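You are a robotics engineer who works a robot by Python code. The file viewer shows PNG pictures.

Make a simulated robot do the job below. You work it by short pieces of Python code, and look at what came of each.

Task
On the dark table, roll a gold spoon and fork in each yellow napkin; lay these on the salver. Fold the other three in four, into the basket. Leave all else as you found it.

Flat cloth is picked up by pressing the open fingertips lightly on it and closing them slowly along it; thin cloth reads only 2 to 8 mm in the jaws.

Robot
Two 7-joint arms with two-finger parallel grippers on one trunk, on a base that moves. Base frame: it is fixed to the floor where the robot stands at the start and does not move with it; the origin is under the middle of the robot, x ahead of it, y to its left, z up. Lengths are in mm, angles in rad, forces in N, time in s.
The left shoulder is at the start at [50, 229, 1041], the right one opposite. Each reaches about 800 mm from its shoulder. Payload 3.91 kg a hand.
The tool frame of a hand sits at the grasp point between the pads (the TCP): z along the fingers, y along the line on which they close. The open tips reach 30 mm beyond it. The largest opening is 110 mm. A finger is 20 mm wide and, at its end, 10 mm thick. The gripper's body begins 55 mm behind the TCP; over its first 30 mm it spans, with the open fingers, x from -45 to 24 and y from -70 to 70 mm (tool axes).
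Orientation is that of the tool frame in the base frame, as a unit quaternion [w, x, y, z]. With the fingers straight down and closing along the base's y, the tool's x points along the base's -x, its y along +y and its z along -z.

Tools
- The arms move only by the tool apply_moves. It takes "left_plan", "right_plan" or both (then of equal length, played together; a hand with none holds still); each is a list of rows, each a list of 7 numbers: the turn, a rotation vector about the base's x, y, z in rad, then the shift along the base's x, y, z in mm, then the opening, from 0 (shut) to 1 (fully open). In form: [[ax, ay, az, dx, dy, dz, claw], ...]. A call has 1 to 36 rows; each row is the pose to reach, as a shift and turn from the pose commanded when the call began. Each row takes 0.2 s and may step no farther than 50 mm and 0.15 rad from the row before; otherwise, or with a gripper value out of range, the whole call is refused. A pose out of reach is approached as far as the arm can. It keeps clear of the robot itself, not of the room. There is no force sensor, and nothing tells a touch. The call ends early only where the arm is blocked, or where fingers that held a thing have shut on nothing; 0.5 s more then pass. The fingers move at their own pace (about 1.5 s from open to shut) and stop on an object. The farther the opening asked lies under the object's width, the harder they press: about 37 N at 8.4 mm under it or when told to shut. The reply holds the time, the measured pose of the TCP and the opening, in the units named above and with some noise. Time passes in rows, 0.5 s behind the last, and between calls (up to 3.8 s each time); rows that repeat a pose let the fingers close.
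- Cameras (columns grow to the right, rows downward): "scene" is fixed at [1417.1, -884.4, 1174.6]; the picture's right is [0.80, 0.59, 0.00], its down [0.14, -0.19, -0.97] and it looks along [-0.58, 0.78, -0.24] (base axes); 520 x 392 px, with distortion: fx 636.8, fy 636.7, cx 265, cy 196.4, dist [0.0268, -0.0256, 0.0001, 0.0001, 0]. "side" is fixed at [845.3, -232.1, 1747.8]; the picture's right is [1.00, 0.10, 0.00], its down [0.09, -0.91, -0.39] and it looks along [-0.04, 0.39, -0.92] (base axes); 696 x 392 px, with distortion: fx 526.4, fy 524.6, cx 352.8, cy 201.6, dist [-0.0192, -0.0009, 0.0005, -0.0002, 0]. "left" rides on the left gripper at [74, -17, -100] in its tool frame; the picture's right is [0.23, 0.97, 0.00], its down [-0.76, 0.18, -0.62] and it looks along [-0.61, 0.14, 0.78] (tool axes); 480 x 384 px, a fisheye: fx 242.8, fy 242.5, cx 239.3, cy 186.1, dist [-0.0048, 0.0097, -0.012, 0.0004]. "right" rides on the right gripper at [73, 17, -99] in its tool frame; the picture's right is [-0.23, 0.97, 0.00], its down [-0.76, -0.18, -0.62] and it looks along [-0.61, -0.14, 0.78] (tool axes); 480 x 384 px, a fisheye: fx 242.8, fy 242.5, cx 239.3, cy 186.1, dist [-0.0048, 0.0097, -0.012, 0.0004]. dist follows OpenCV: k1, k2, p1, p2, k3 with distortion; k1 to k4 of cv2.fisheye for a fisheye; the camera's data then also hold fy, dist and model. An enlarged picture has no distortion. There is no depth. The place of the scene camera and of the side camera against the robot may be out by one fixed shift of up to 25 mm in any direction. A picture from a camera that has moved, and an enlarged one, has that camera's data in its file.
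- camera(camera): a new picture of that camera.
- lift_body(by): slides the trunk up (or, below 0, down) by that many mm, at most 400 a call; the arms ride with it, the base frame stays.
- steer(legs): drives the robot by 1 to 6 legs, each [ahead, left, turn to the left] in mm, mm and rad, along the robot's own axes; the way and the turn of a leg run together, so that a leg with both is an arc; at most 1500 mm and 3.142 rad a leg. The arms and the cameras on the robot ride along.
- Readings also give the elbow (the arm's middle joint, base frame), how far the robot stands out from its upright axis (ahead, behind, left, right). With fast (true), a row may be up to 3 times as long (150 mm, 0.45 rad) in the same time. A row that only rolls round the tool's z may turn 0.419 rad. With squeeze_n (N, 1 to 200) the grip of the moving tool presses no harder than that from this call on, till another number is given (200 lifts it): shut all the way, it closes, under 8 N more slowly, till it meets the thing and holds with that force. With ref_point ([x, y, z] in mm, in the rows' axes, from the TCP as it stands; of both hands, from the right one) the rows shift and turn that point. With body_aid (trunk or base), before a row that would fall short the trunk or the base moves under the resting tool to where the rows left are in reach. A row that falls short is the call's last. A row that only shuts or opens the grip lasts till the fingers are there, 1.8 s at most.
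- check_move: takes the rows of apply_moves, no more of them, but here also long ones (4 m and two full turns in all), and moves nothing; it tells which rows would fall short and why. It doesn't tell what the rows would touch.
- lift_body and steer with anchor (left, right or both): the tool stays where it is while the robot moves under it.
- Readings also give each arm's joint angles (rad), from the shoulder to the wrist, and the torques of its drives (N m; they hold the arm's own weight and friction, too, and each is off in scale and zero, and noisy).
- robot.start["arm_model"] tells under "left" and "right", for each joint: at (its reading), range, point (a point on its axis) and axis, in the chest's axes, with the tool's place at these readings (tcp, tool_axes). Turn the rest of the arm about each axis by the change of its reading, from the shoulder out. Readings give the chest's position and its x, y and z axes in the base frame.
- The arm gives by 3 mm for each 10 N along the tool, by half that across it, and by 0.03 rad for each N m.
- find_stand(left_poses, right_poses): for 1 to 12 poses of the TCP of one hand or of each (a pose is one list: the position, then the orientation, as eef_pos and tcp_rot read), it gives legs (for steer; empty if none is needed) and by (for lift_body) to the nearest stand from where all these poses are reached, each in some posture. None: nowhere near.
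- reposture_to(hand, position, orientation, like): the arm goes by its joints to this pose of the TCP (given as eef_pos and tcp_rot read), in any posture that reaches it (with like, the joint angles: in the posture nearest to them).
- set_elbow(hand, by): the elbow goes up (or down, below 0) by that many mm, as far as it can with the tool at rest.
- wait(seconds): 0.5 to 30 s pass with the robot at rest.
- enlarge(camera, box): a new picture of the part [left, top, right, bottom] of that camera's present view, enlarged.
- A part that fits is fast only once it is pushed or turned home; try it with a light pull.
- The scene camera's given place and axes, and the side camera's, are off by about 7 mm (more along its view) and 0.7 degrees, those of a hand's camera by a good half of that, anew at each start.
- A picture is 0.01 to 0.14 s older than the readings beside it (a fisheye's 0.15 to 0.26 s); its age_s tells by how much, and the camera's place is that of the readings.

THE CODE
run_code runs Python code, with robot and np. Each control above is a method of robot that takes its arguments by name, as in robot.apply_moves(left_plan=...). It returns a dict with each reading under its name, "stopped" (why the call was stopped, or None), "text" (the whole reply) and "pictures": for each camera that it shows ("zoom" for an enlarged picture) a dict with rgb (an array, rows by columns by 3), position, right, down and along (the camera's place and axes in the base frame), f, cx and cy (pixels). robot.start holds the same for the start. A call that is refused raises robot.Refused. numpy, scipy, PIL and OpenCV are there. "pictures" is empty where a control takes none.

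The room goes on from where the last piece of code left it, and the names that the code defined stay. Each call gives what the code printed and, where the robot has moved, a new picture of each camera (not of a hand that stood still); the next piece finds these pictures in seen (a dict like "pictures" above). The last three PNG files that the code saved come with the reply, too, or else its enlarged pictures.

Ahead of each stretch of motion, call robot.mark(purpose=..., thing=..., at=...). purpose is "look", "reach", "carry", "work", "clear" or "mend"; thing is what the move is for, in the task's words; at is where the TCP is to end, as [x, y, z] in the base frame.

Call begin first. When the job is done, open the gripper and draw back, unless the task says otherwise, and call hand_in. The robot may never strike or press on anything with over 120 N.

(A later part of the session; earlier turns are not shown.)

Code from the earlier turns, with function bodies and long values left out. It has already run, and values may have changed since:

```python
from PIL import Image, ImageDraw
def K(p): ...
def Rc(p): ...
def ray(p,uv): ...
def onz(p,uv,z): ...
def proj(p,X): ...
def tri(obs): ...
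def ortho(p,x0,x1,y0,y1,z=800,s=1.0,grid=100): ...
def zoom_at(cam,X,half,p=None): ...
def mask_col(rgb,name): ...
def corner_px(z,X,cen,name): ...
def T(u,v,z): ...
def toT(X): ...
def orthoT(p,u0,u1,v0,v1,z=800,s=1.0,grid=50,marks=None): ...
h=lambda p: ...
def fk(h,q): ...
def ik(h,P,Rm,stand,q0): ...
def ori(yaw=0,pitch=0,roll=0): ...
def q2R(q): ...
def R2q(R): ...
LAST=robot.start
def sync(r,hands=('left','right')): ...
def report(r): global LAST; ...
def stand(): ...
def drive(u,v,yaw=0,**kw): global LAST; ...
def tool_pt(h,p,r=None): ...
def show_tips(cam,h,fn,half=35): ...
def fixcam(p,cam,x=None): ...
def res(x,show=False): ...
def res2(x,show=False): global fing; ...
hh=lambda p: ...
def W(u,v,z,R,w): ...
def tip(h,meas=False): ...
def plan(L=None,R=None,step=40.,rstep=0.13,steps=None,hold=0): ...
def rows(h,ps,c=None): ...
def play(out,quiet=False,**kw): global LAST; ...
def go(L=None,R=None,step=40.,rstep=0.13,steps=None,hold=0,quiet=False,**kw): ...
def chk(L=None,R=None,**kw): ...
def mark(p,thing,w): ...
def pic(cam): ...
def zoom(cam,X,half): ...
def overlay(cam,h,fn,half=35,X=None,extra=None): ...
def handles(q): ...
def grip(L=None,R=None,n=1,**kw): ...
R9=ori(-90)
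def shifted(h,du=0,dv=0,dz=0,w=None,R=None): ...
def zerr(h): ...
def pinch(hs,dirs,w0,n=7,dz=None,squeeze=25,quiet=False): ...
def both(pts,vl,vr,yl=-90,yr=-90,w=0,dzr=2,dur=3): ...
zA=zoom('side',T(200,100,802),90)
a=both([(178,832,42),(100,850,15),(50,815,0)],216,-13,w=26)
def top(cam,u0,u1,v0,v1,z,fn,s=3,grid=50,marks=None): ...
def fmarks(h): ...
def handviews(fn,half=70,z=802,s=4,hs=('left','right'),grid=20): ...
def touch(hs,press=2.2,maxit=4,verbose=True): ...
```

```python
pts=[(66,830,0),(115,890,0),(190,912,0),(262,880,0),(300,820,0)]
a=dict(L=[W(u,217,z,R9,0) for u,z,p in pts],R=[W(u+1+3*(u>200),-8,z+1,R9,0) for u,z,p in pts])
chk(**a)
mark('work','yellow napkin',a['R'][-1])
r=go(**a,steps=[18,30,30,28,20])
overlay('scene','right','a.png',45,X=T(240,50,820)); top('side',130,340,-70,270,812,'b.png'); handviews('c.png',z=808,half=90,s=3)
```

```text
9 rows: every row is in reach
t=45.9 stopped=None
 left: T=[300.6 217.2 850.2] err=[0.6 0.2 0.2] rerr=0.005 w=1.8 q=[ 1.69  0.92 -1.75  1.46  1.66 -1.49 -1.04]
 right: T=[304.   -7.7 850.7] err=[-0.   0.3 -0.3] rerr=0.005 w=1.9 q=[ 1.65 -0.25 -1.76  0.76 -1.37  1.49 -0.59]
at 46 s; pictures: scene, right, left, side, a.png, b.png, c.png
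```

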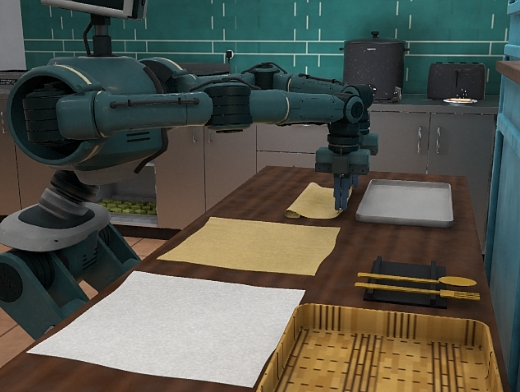

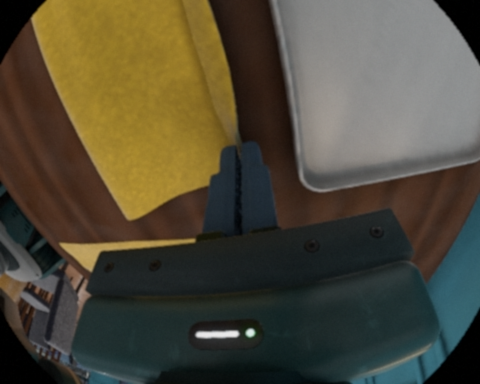

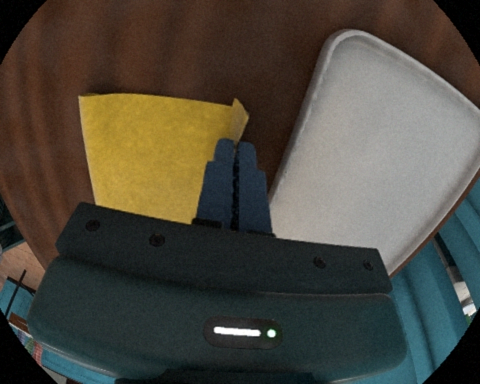

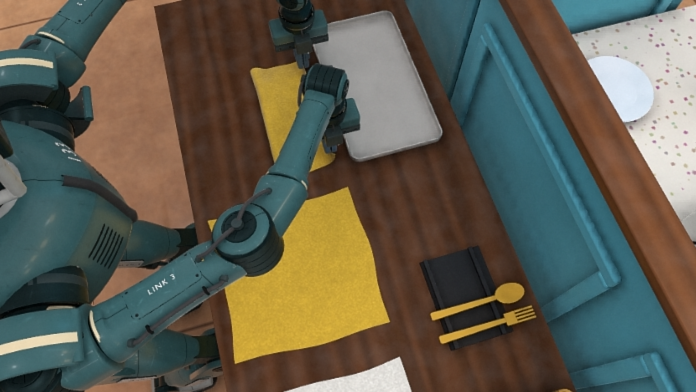

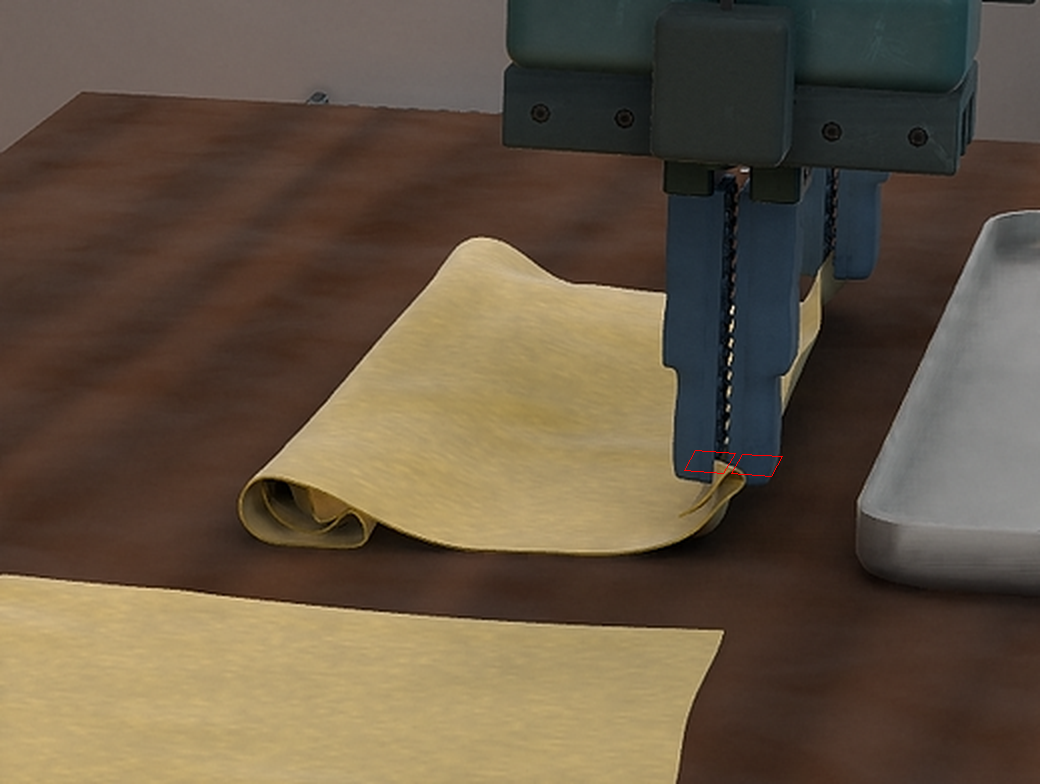

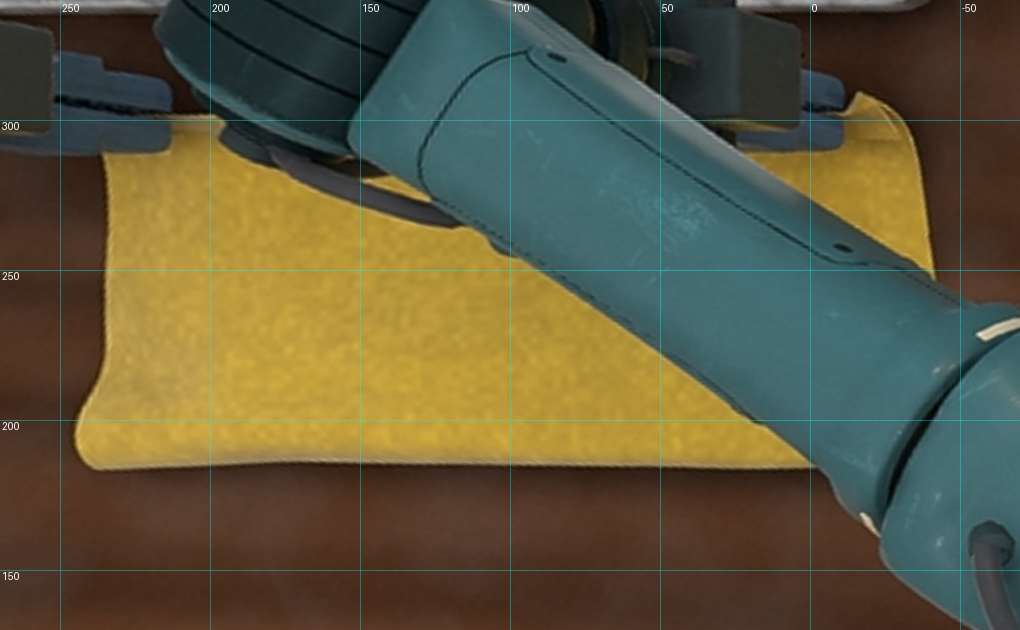

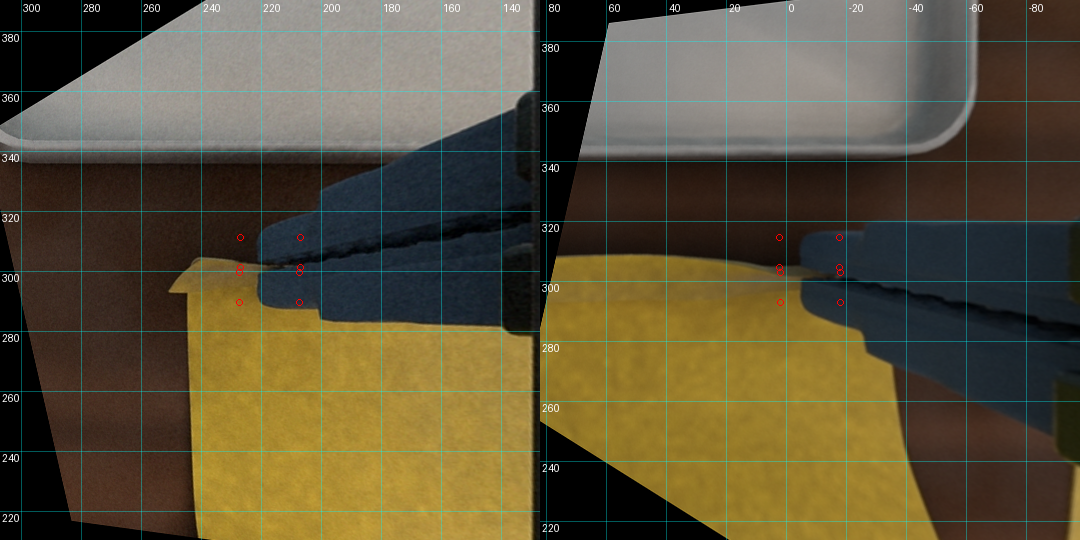

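```python
go(L=[W(305,217,812,R9,0)],R=[W(309,-8,814,R9,0)],step=8,quiet=True)
mark('clear','yellow napkin',shifted('right',-10,0,30))
grip(L=22,R=22,n=1,quiet=True)
r=go(L=[W(300,215,845,R9,26)],R=[W(304,-6,847,R9,26)],step=15)
overlay('scene','right','a.png',45,X=T(250,50,820)); top('side',130,350,-70,270,806,'b.png'); handviews('c.png',z=804,half=90,s=3)
```

```text
t=48.5 stopped=None
 left: T=[300.3 215.4 875.7] err=[0.3 0.4 0.7] rerr=0.005 w=26.2 q=[ 1.74  0.92 -1.74  1.46  1.68 -1.54 -1.04]
 right: T=[304.4  -5.9 877.6] err=[0.4 0.1 0.6] rerr=0.002 w=25.9 q=[ 1.7  -0.25 -1.73  0.74 -1.35  1.53 -0.59]
at 48 s; pictures: scene, right, left, side, a.png, b.png, c.png
```

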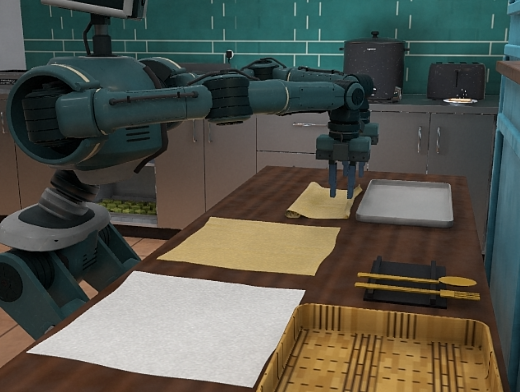

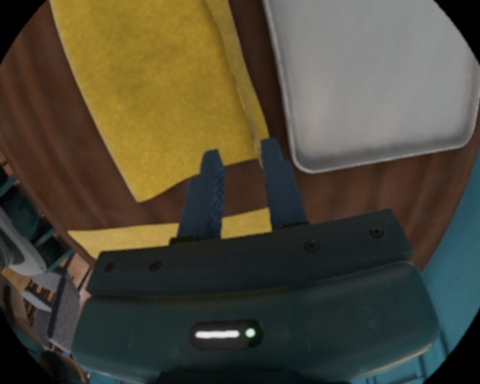

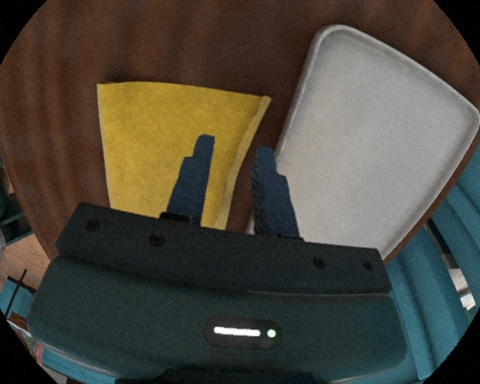

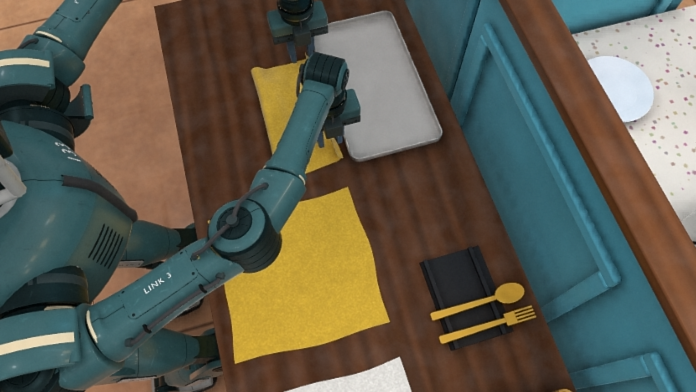

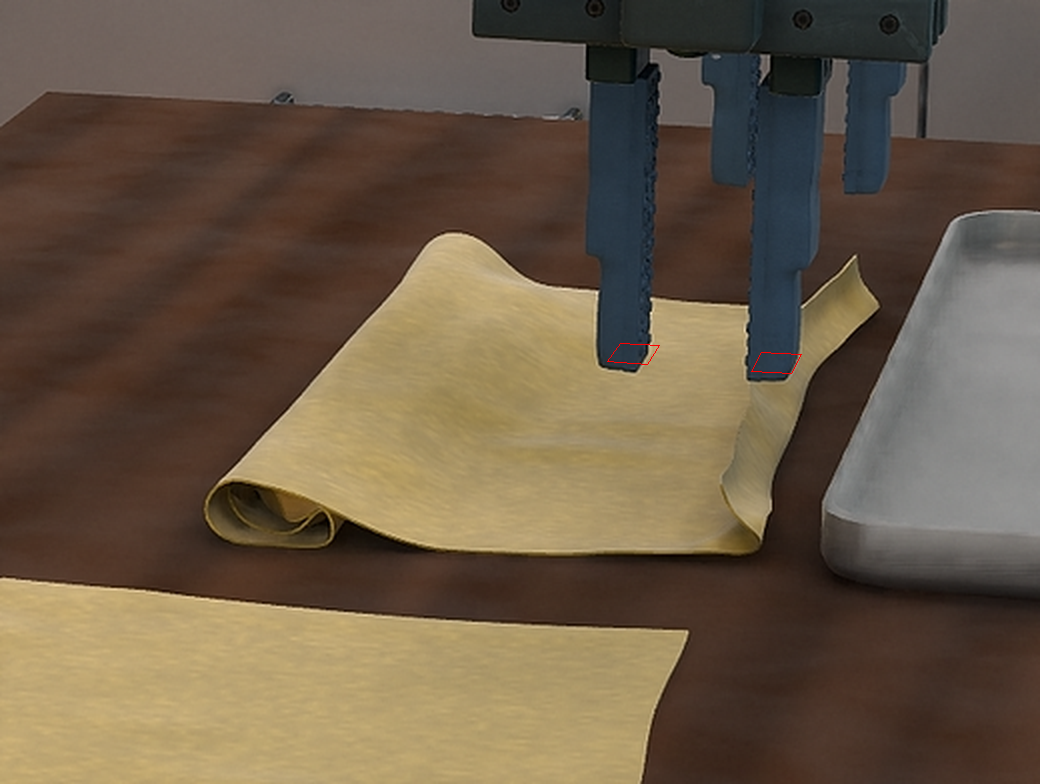

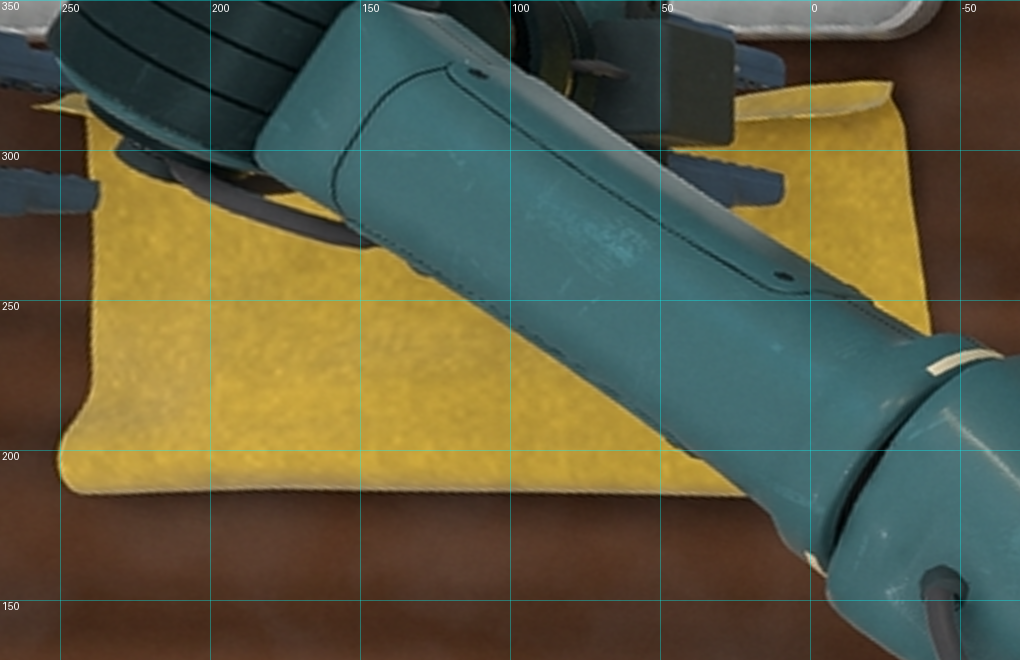

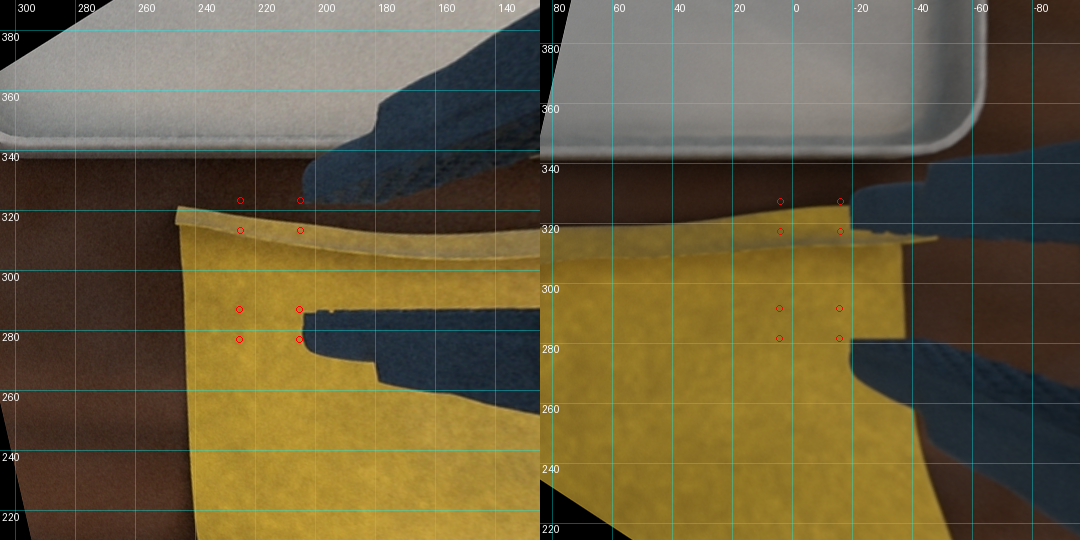

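```python
wl=[W(245,140,852,R9,56),W(212,104,835,R9,64),W(211,103,806,R9,64)]
wr=[W(230,-70,868,R9,26),W(140,-105,875,R9,26),W(120,-110,875,R9,26)]
mark('reach','yellow napkin',wl[-1])
r=go(L=wl,R=wr,steps=[35,30,12])
overlay('scene','left','a.png',45,X=T(240,50,820)); top('side',130,350,-70,270,812,'b.png')
```

```text
t=50.8 stopped=None
 left: T=[211.7 103.  835.7] err=[ 0.7  0.  -0.3] rerr=0.003 w=62.7 q=[ 1.69  0.89 -1.77  1.92  1.61 -1.45 -0.55]
 right: T=[ 120.6 -110.2  905.4] err=[ 0.6 -0.2  0.4] rerr=0.005 w=25.9 q=[ 1.87  0.28 -1.69  1.95 -1.31  1.44  0.06]
at 51 s; pictures: scene, right, left, side, a.png, b.png
```

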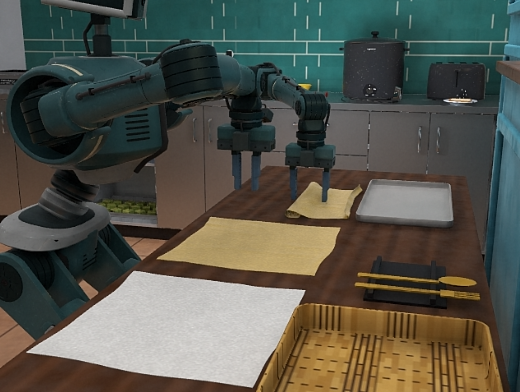

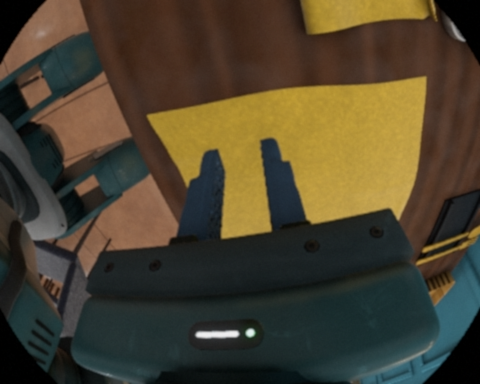

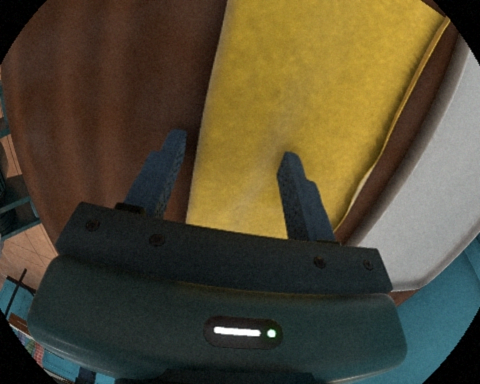

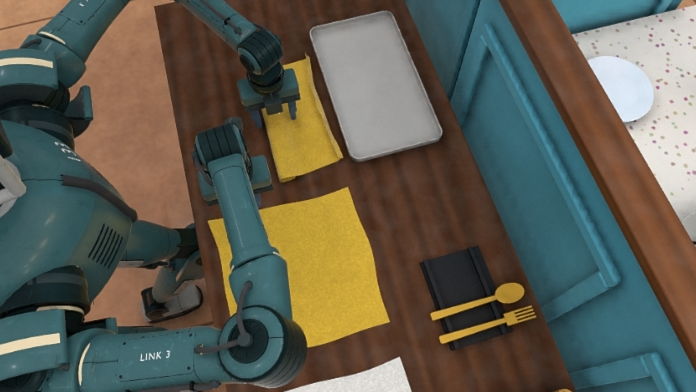

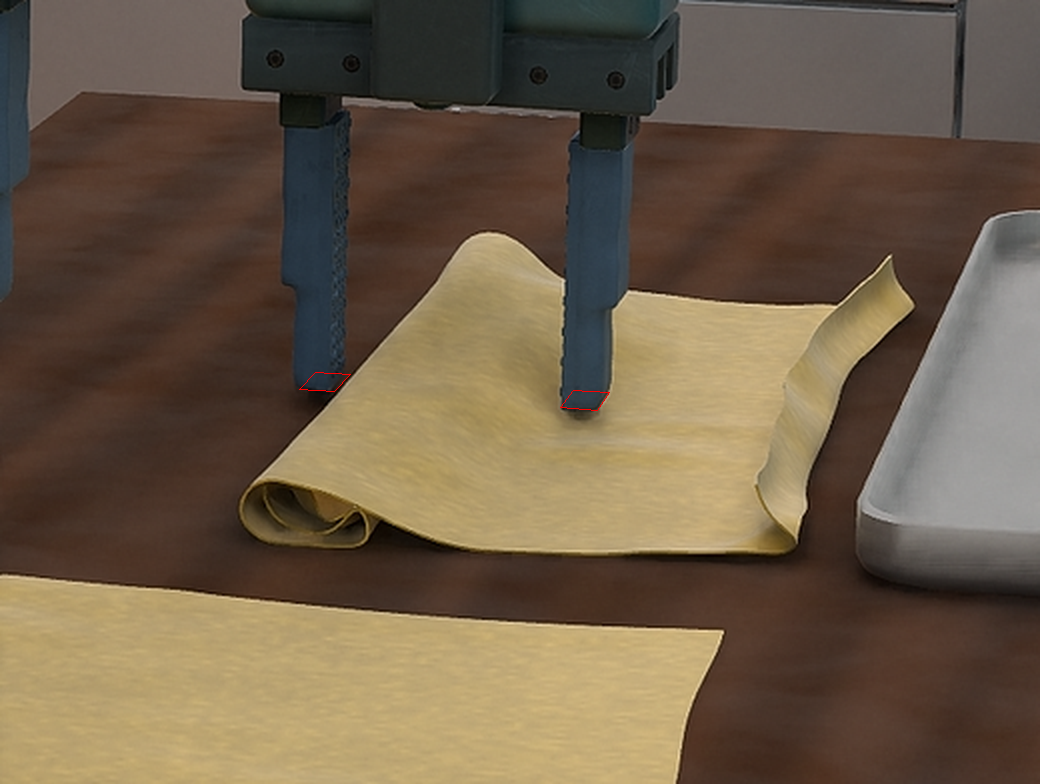

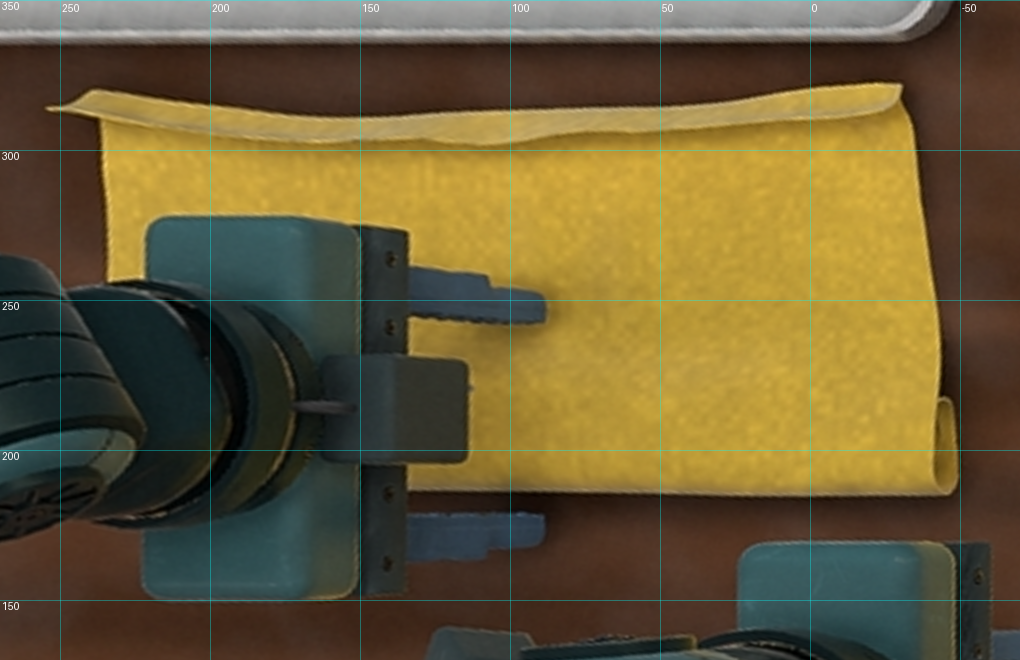

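```python
c=W(209,103,804.2,R9,64)
out={'left':[[c[0],c[1],w] for w in(56,48,40,32,24,16,8,0,0)]}
r=play(out,squeeze_n=15)
overlay('scene','left','a.png',45,X=T(240,50,820)); top('side',130,350,-70,270,812,'b.png')
```

```text
t=55.4 stopped=None
 left: T=[208.9 103.4 834.7] err=[-0.1  0.4  0.5] rerr=0.002 w=12.6 q=[ 1.68  0.9  -1.77  1.93  1.6  -1.44 -0.55]
 right: T=[ 120.6 -110.1  905.2] err=[ 0.6 -0.1  0.2] rerr=0.005 w=25.9 q=[ 1.87  0.28 -1.69  1.94 -1.31  1.44  0.06]
at 55 s; pictures: scene, left, side, a.png, b.png
```

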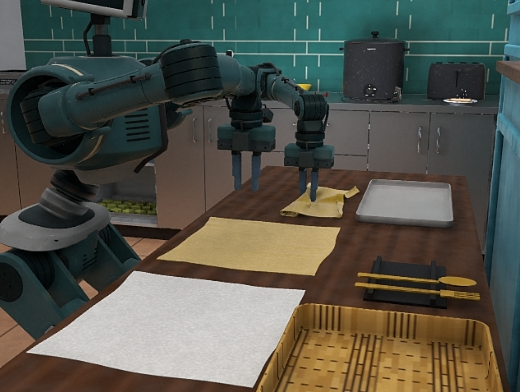

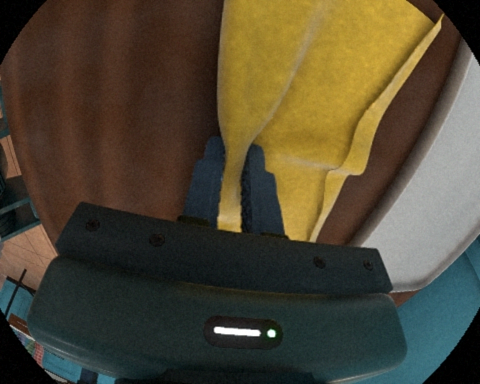

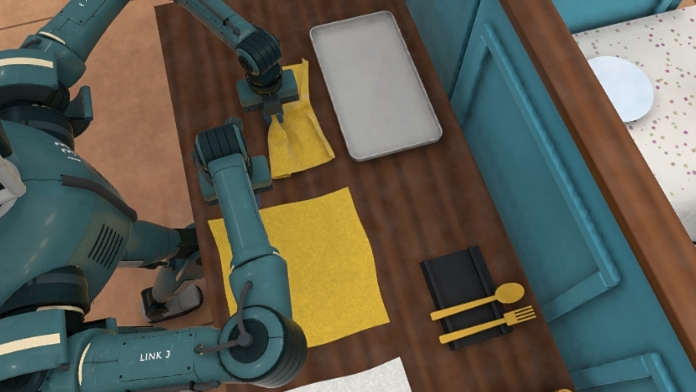

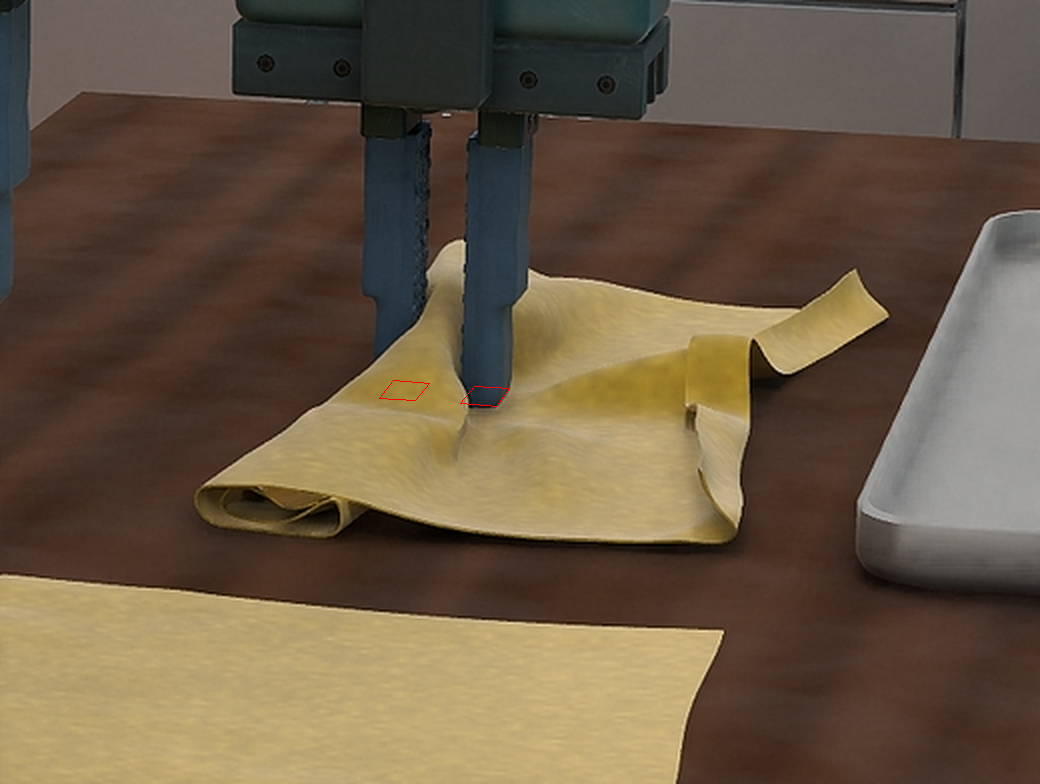

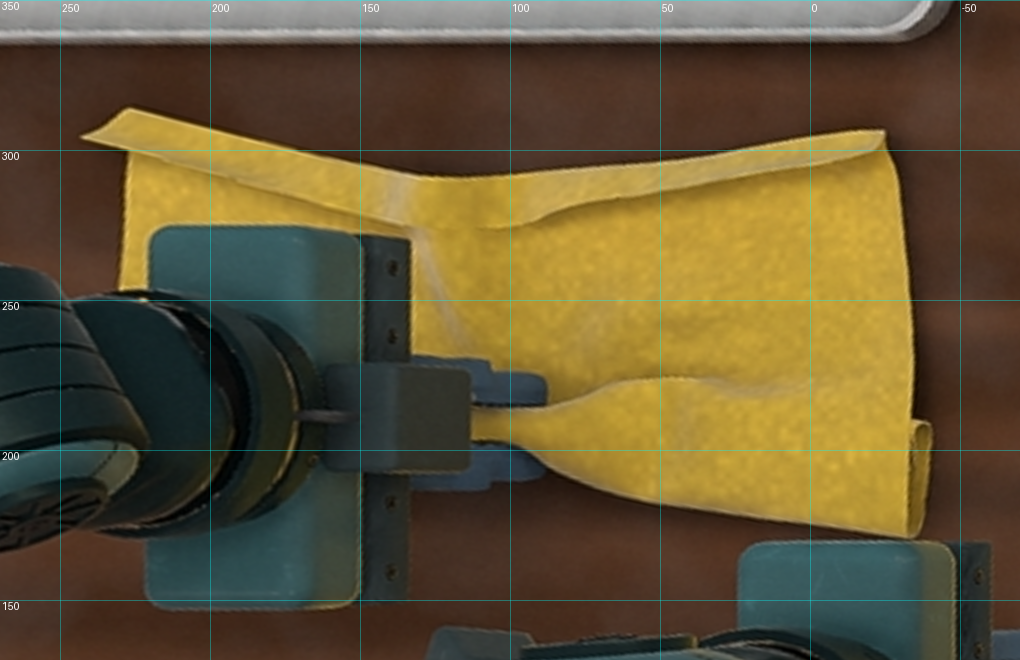

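```python
wl=[W(205,103,840,R9,0),W(170,103,895,R9,0)]
wr=[W(115,-125,875,R9,26),W(100,-150,875,R9,26)]
mark('work','yellow napkin',wl[-1])
r=go(L=wl,R=wr,step=15)
overlay('scene','left','a.png',55,X=T(210,50,850)); top('side',100,320,-70,270,880,'b.png')
```

```text
t=57.3 stopped=None
 left: T=[170.  102.5 925.2] err=[ 0.  -0.5  0.2] rerr=0.004 w=12.6 q=[ 1.87  0.96 -1.67  2.05  1.79 -1.62 -0.48]
 right: T=[ 100.2 -150.3  904.8] err=[ 0.2 -0.3 -0.2] rerr=0.003 w=25.9 q=[ 1.88  0.42 -1.68  2.11 -1.31  1.44  0.08]
at 58 s; pictures: scene, right, left, side, a.png, b.png
```

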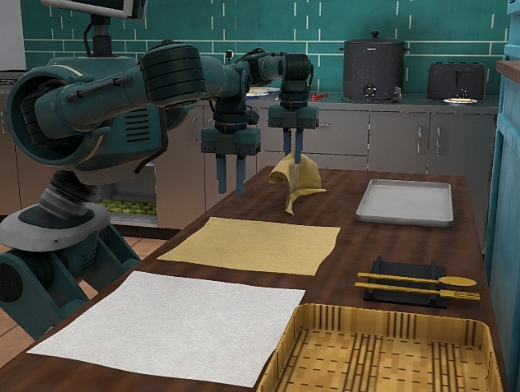

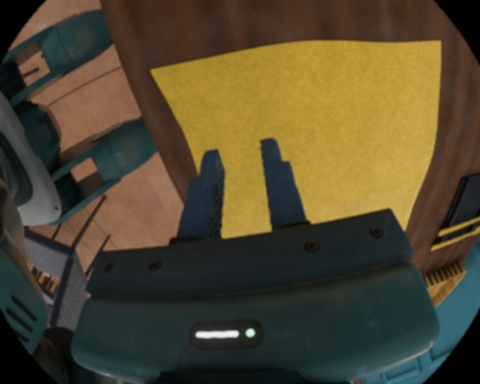

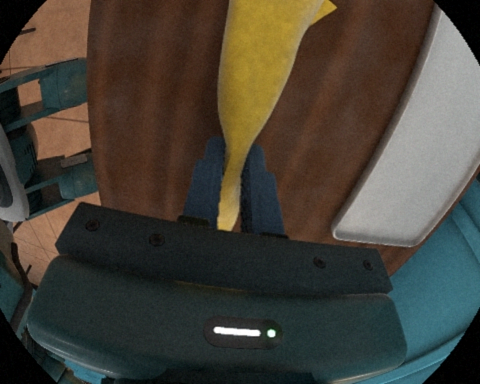

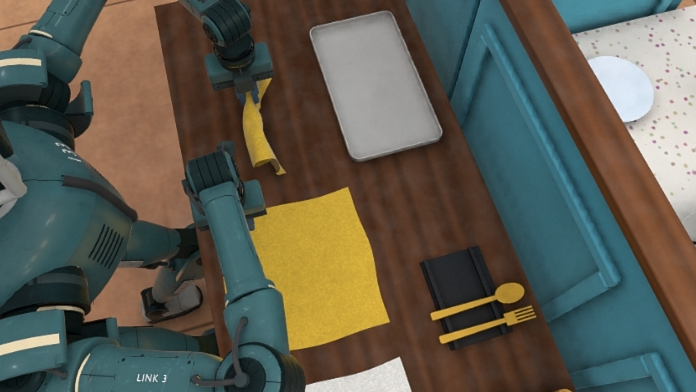

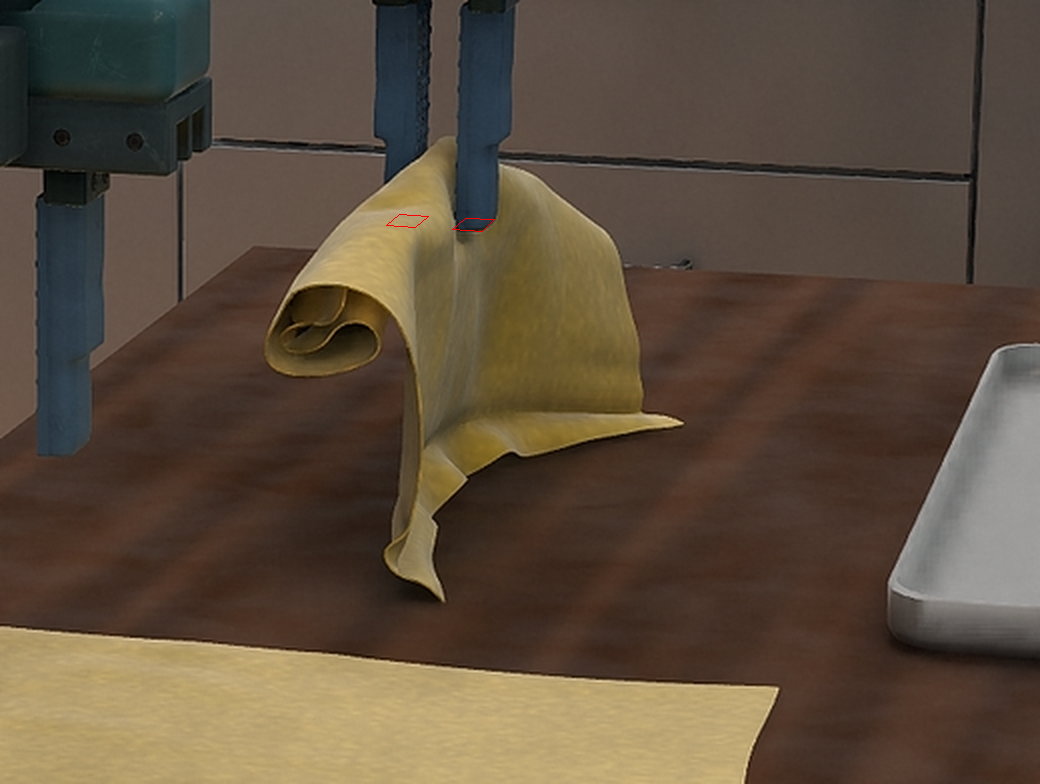

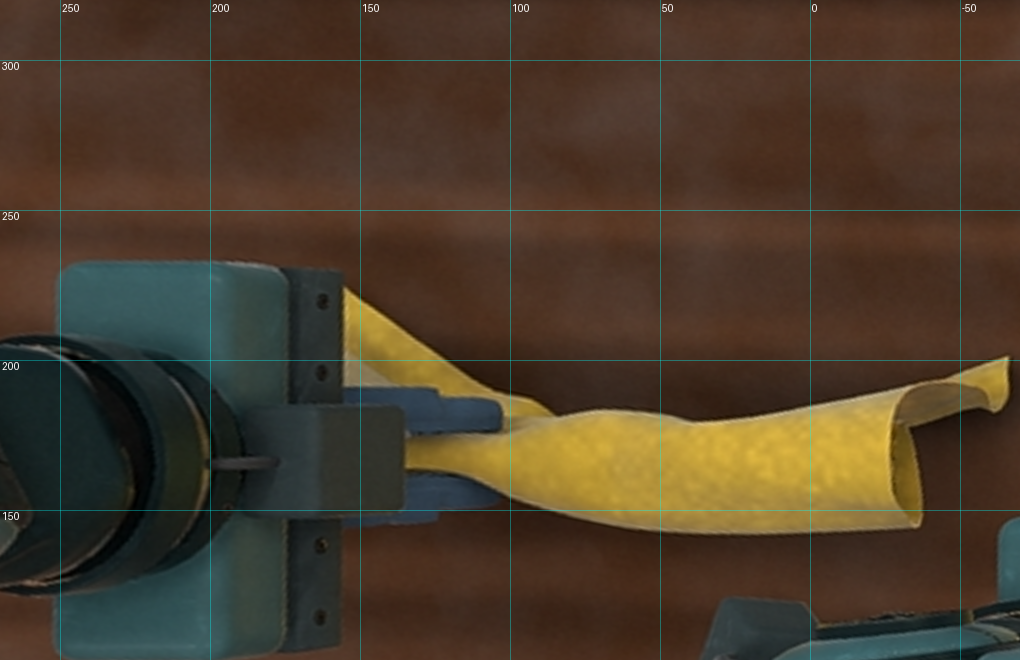

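```python
wl=[W(172,103,886,R9,0),W(215,103,876,R9,0),W(255,103,846,R9,0),W(280,103,812,R9,0)]
mark('work','yellow napkin',wl[-1])
r=go(L=wl,step=14)
overlay('scene','left','a.png',50,X=T(250,50,820)); top('side',130,350,-70,270,808,'b.png')
```

```text
t=60.6 stopped=None
 left: T=[280.8 102.6 842.2] err=[ 0.8 -0.4  0.2] rerr=0.004 w=12.6 q=[ 1.67  0.75 -1.74  1.61  1.64 -1.46 -0.72]
 right: T=[ 100.5 -150.2  904.9] err=[ 0.5 -0.2 -0.1] rerr=0.005 w=25.9 q=[ 1.88  0.42 -1.69  2.1  -1.32  1.44  0.08]
at 61 s; pictures: scene, left, side, a.png, b.png
```

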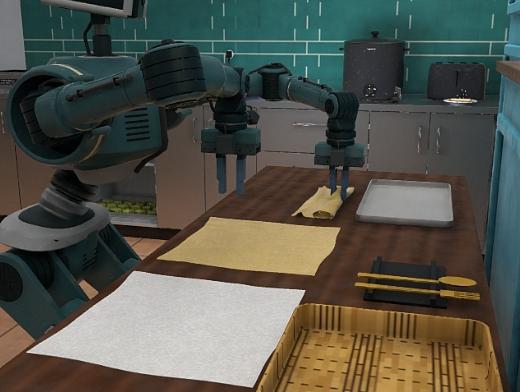

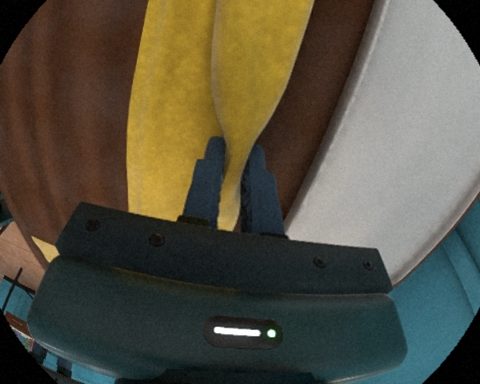

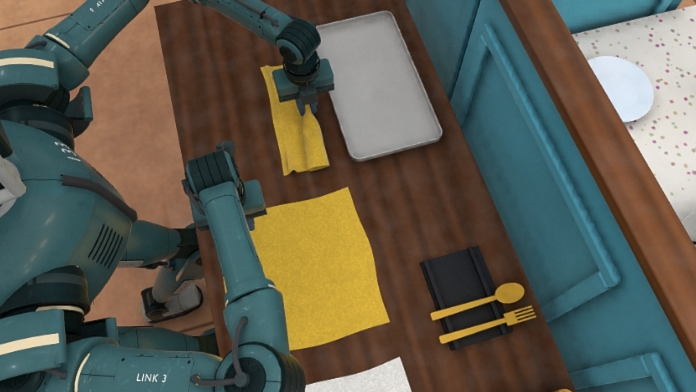

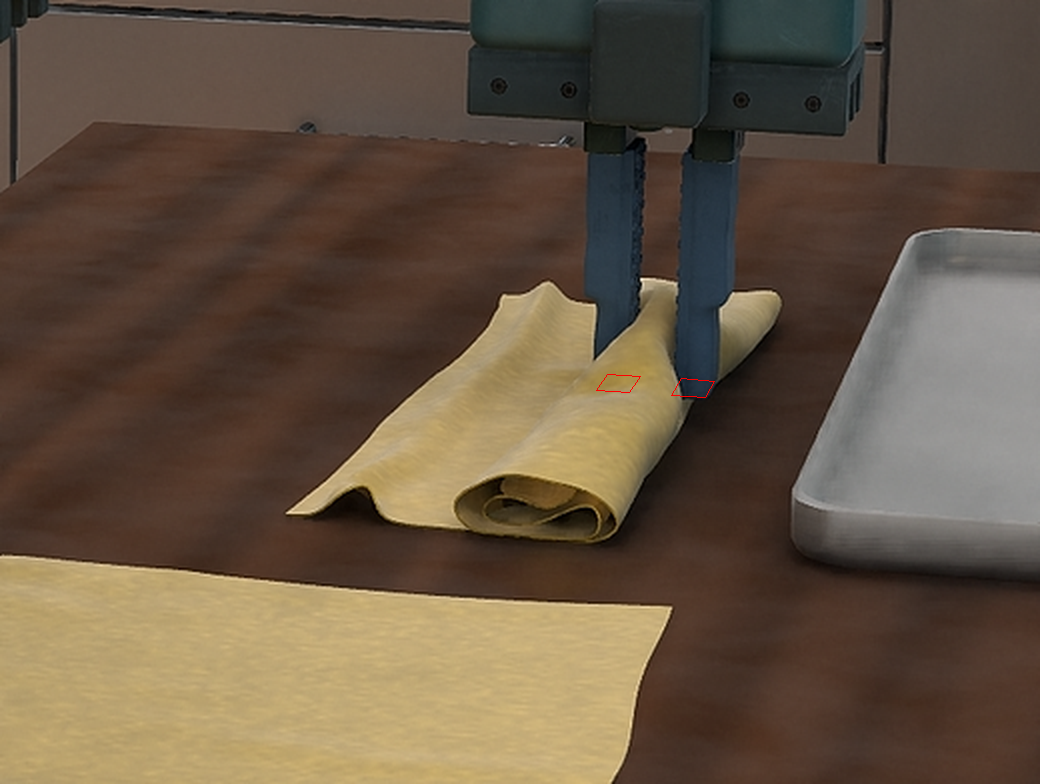

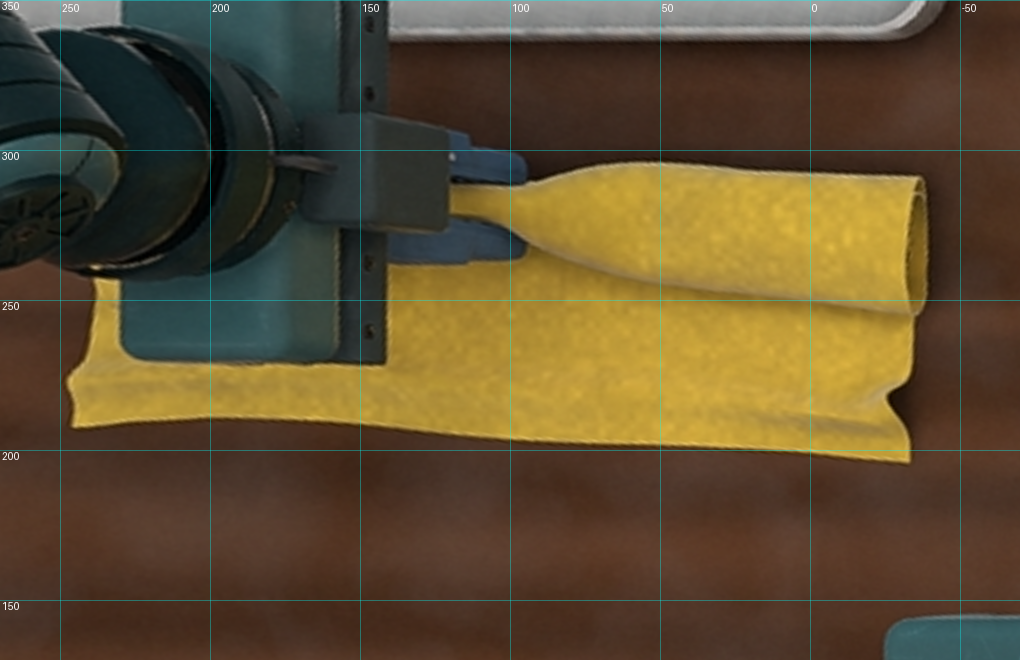

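```python
go(L=[W(282,103,807,R9,0)],step=8,quiet=True)
mark('clear','yellow napkin',shifted('left',0,0,40))
grip(L=40,quiet=True)
wl=[W(281,105,848,R9,44),W(245,190,848,R9,28),W(224,219,815,R9,20)]
wr=[W(125,-125,870,R9,24),W(195,-40,845,R9,20),W(217,-8,817,R9,20)]
mark('reach','yellow napkin',wr[-1])
r=go(L=wl,R=wr,steps=[20,35,20])
overlay('scene','right','a.png',45,X=T(250,50,820)); top('side',130,350,-70,270,808,'b.png'); handviews('c.png',z=804,half=70,s=4)
```

```text
t=64.1 stopped=None
 left: T=[223.9 218.5 845.7] err=[-0.1 -0.5  0.7] rerr=0.005 w=19.7 q=[ 1.7   1.14 -1.75  1.82  1.61 -1.49 -0.9 ]
 right: T=[217.2  -7.7 846.3] err=[ 0.2  0.3 -0.7] rerr=0.003 w=20.3 q=[ 1.7  -0.09 -1.76  1.28 -1.38  1.42 -0.22]
at 64 s; pictures: scene, right, left, side, a.png, b.png, c.png
```

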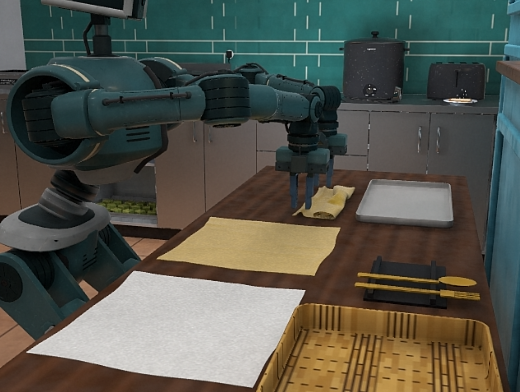

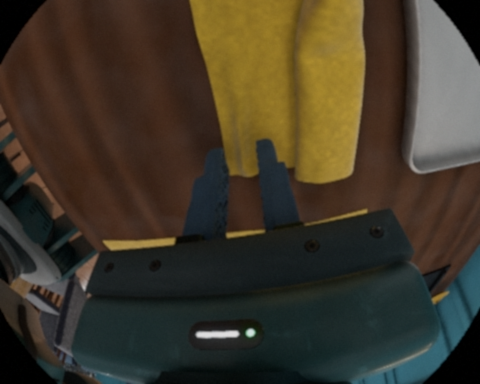

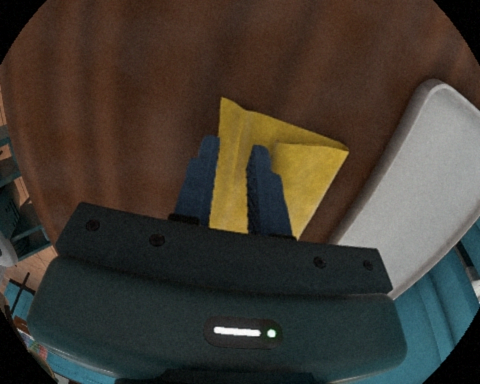

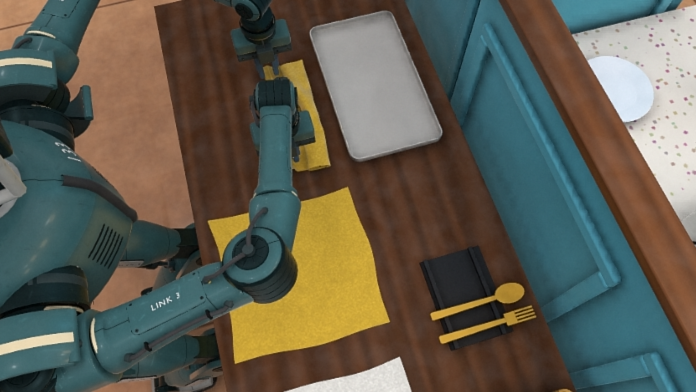

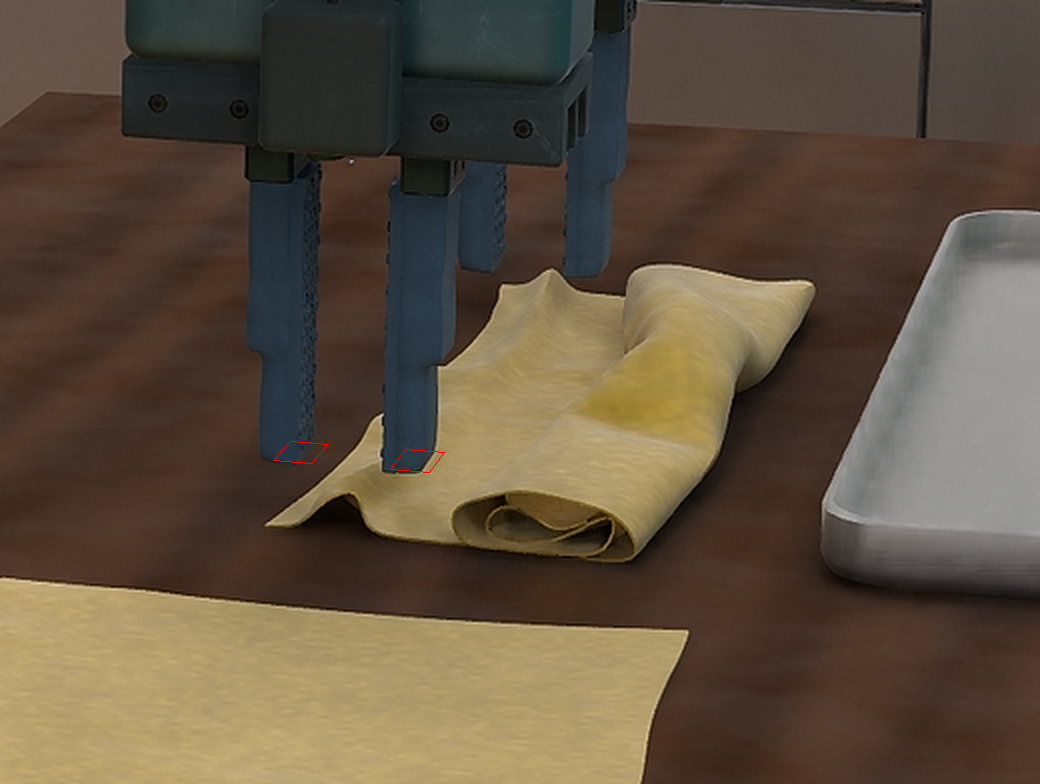

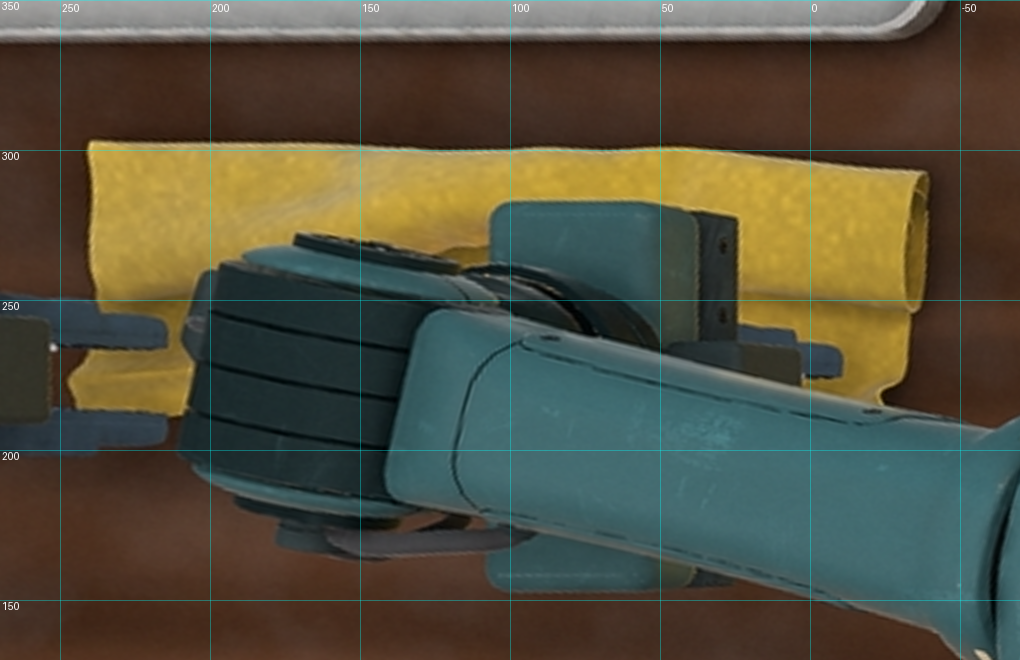

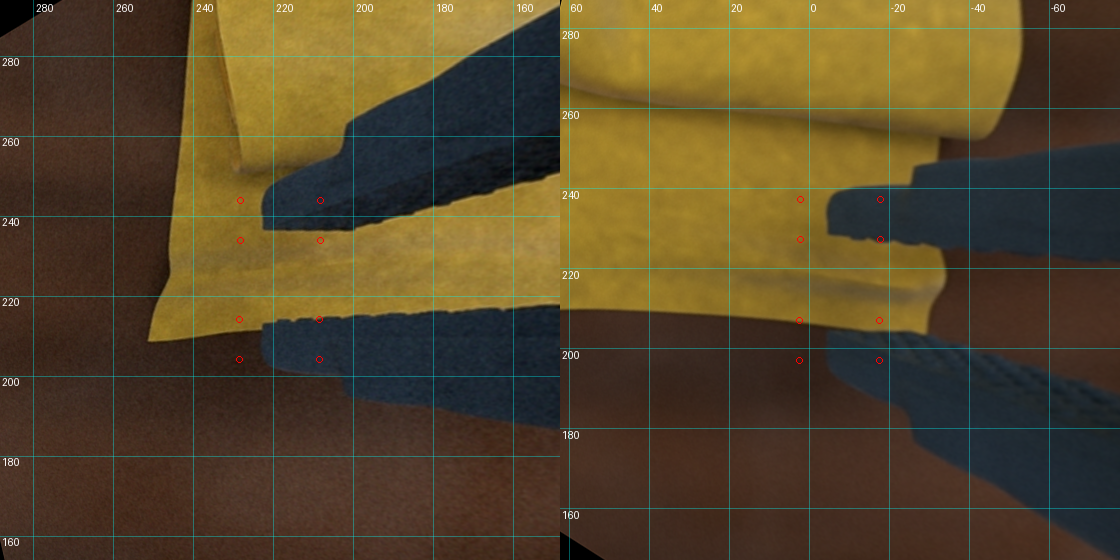

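```python
go(L=[W(226,219,801,R9,20)],R=[W(218.5,-8,802.5,R9,20)],step=8,quiet=True)
touch(['left','right'])
mark('work','yellow napkin',shifted('right',50,0,22))
r=pinch(['left','right'],{'left':(.8,0),'right':(.8,0)},20,n=4)
assert min(r['left_grip_width'],r['right_grip_width'])>1
r=go(L=[W(240,219,818,R9,0),W(256,219,829,R9,0),W(270,219,827,R9,0)],R=[W(234,-8,820,R9,0),W(254,-8,831,R9,0),W(272,-8,827,R9,0)],step=10)
overlay('scene','right','a.png',40,X=T(270,50,820)); handviews('c.png',z=815,half=70,s=4)
```

```text
zerr {'left': 2.2, 'right': 2.2} {'left': 803.2, 'right': 804.7}
t=66.9 stopped=None
 left: T=[232.7 218.6 833.2] err=[ 0.3 -0.4  2.2] rerr=0.004 w=1.8 q=[ 1.69  1.1  -1.78  1.77  1.6  -1.45 -0.91]
 right: T=[224.5  -7.4 834.7] err=[-0.4  0.6  2.2] rerr=0.005 w=1.9 q=[ 1.68 -0.1  -1.78  1.25 -1.4   1.4  -0.25]
t=68.8 stopped=None
 left: T=[270.1 218.8 857.4] err=[ 0.1 -0.2  0.4] rerr=0.005 w=1.8 q=[ 1.7   1.01 -1.74  1.6   1.64 -1.51 -0.98]
 right: T=[272.5  -7.7 856.9] err=[ 0.5  0.3 -0.1] rerr=0.001 w=1.9 q=[ 1.68 -0.17 -1.75  0.99 -1.37  1.47 -0.44]
at 69 s; pictures: scene, right, left, side, a.png, c.png
```

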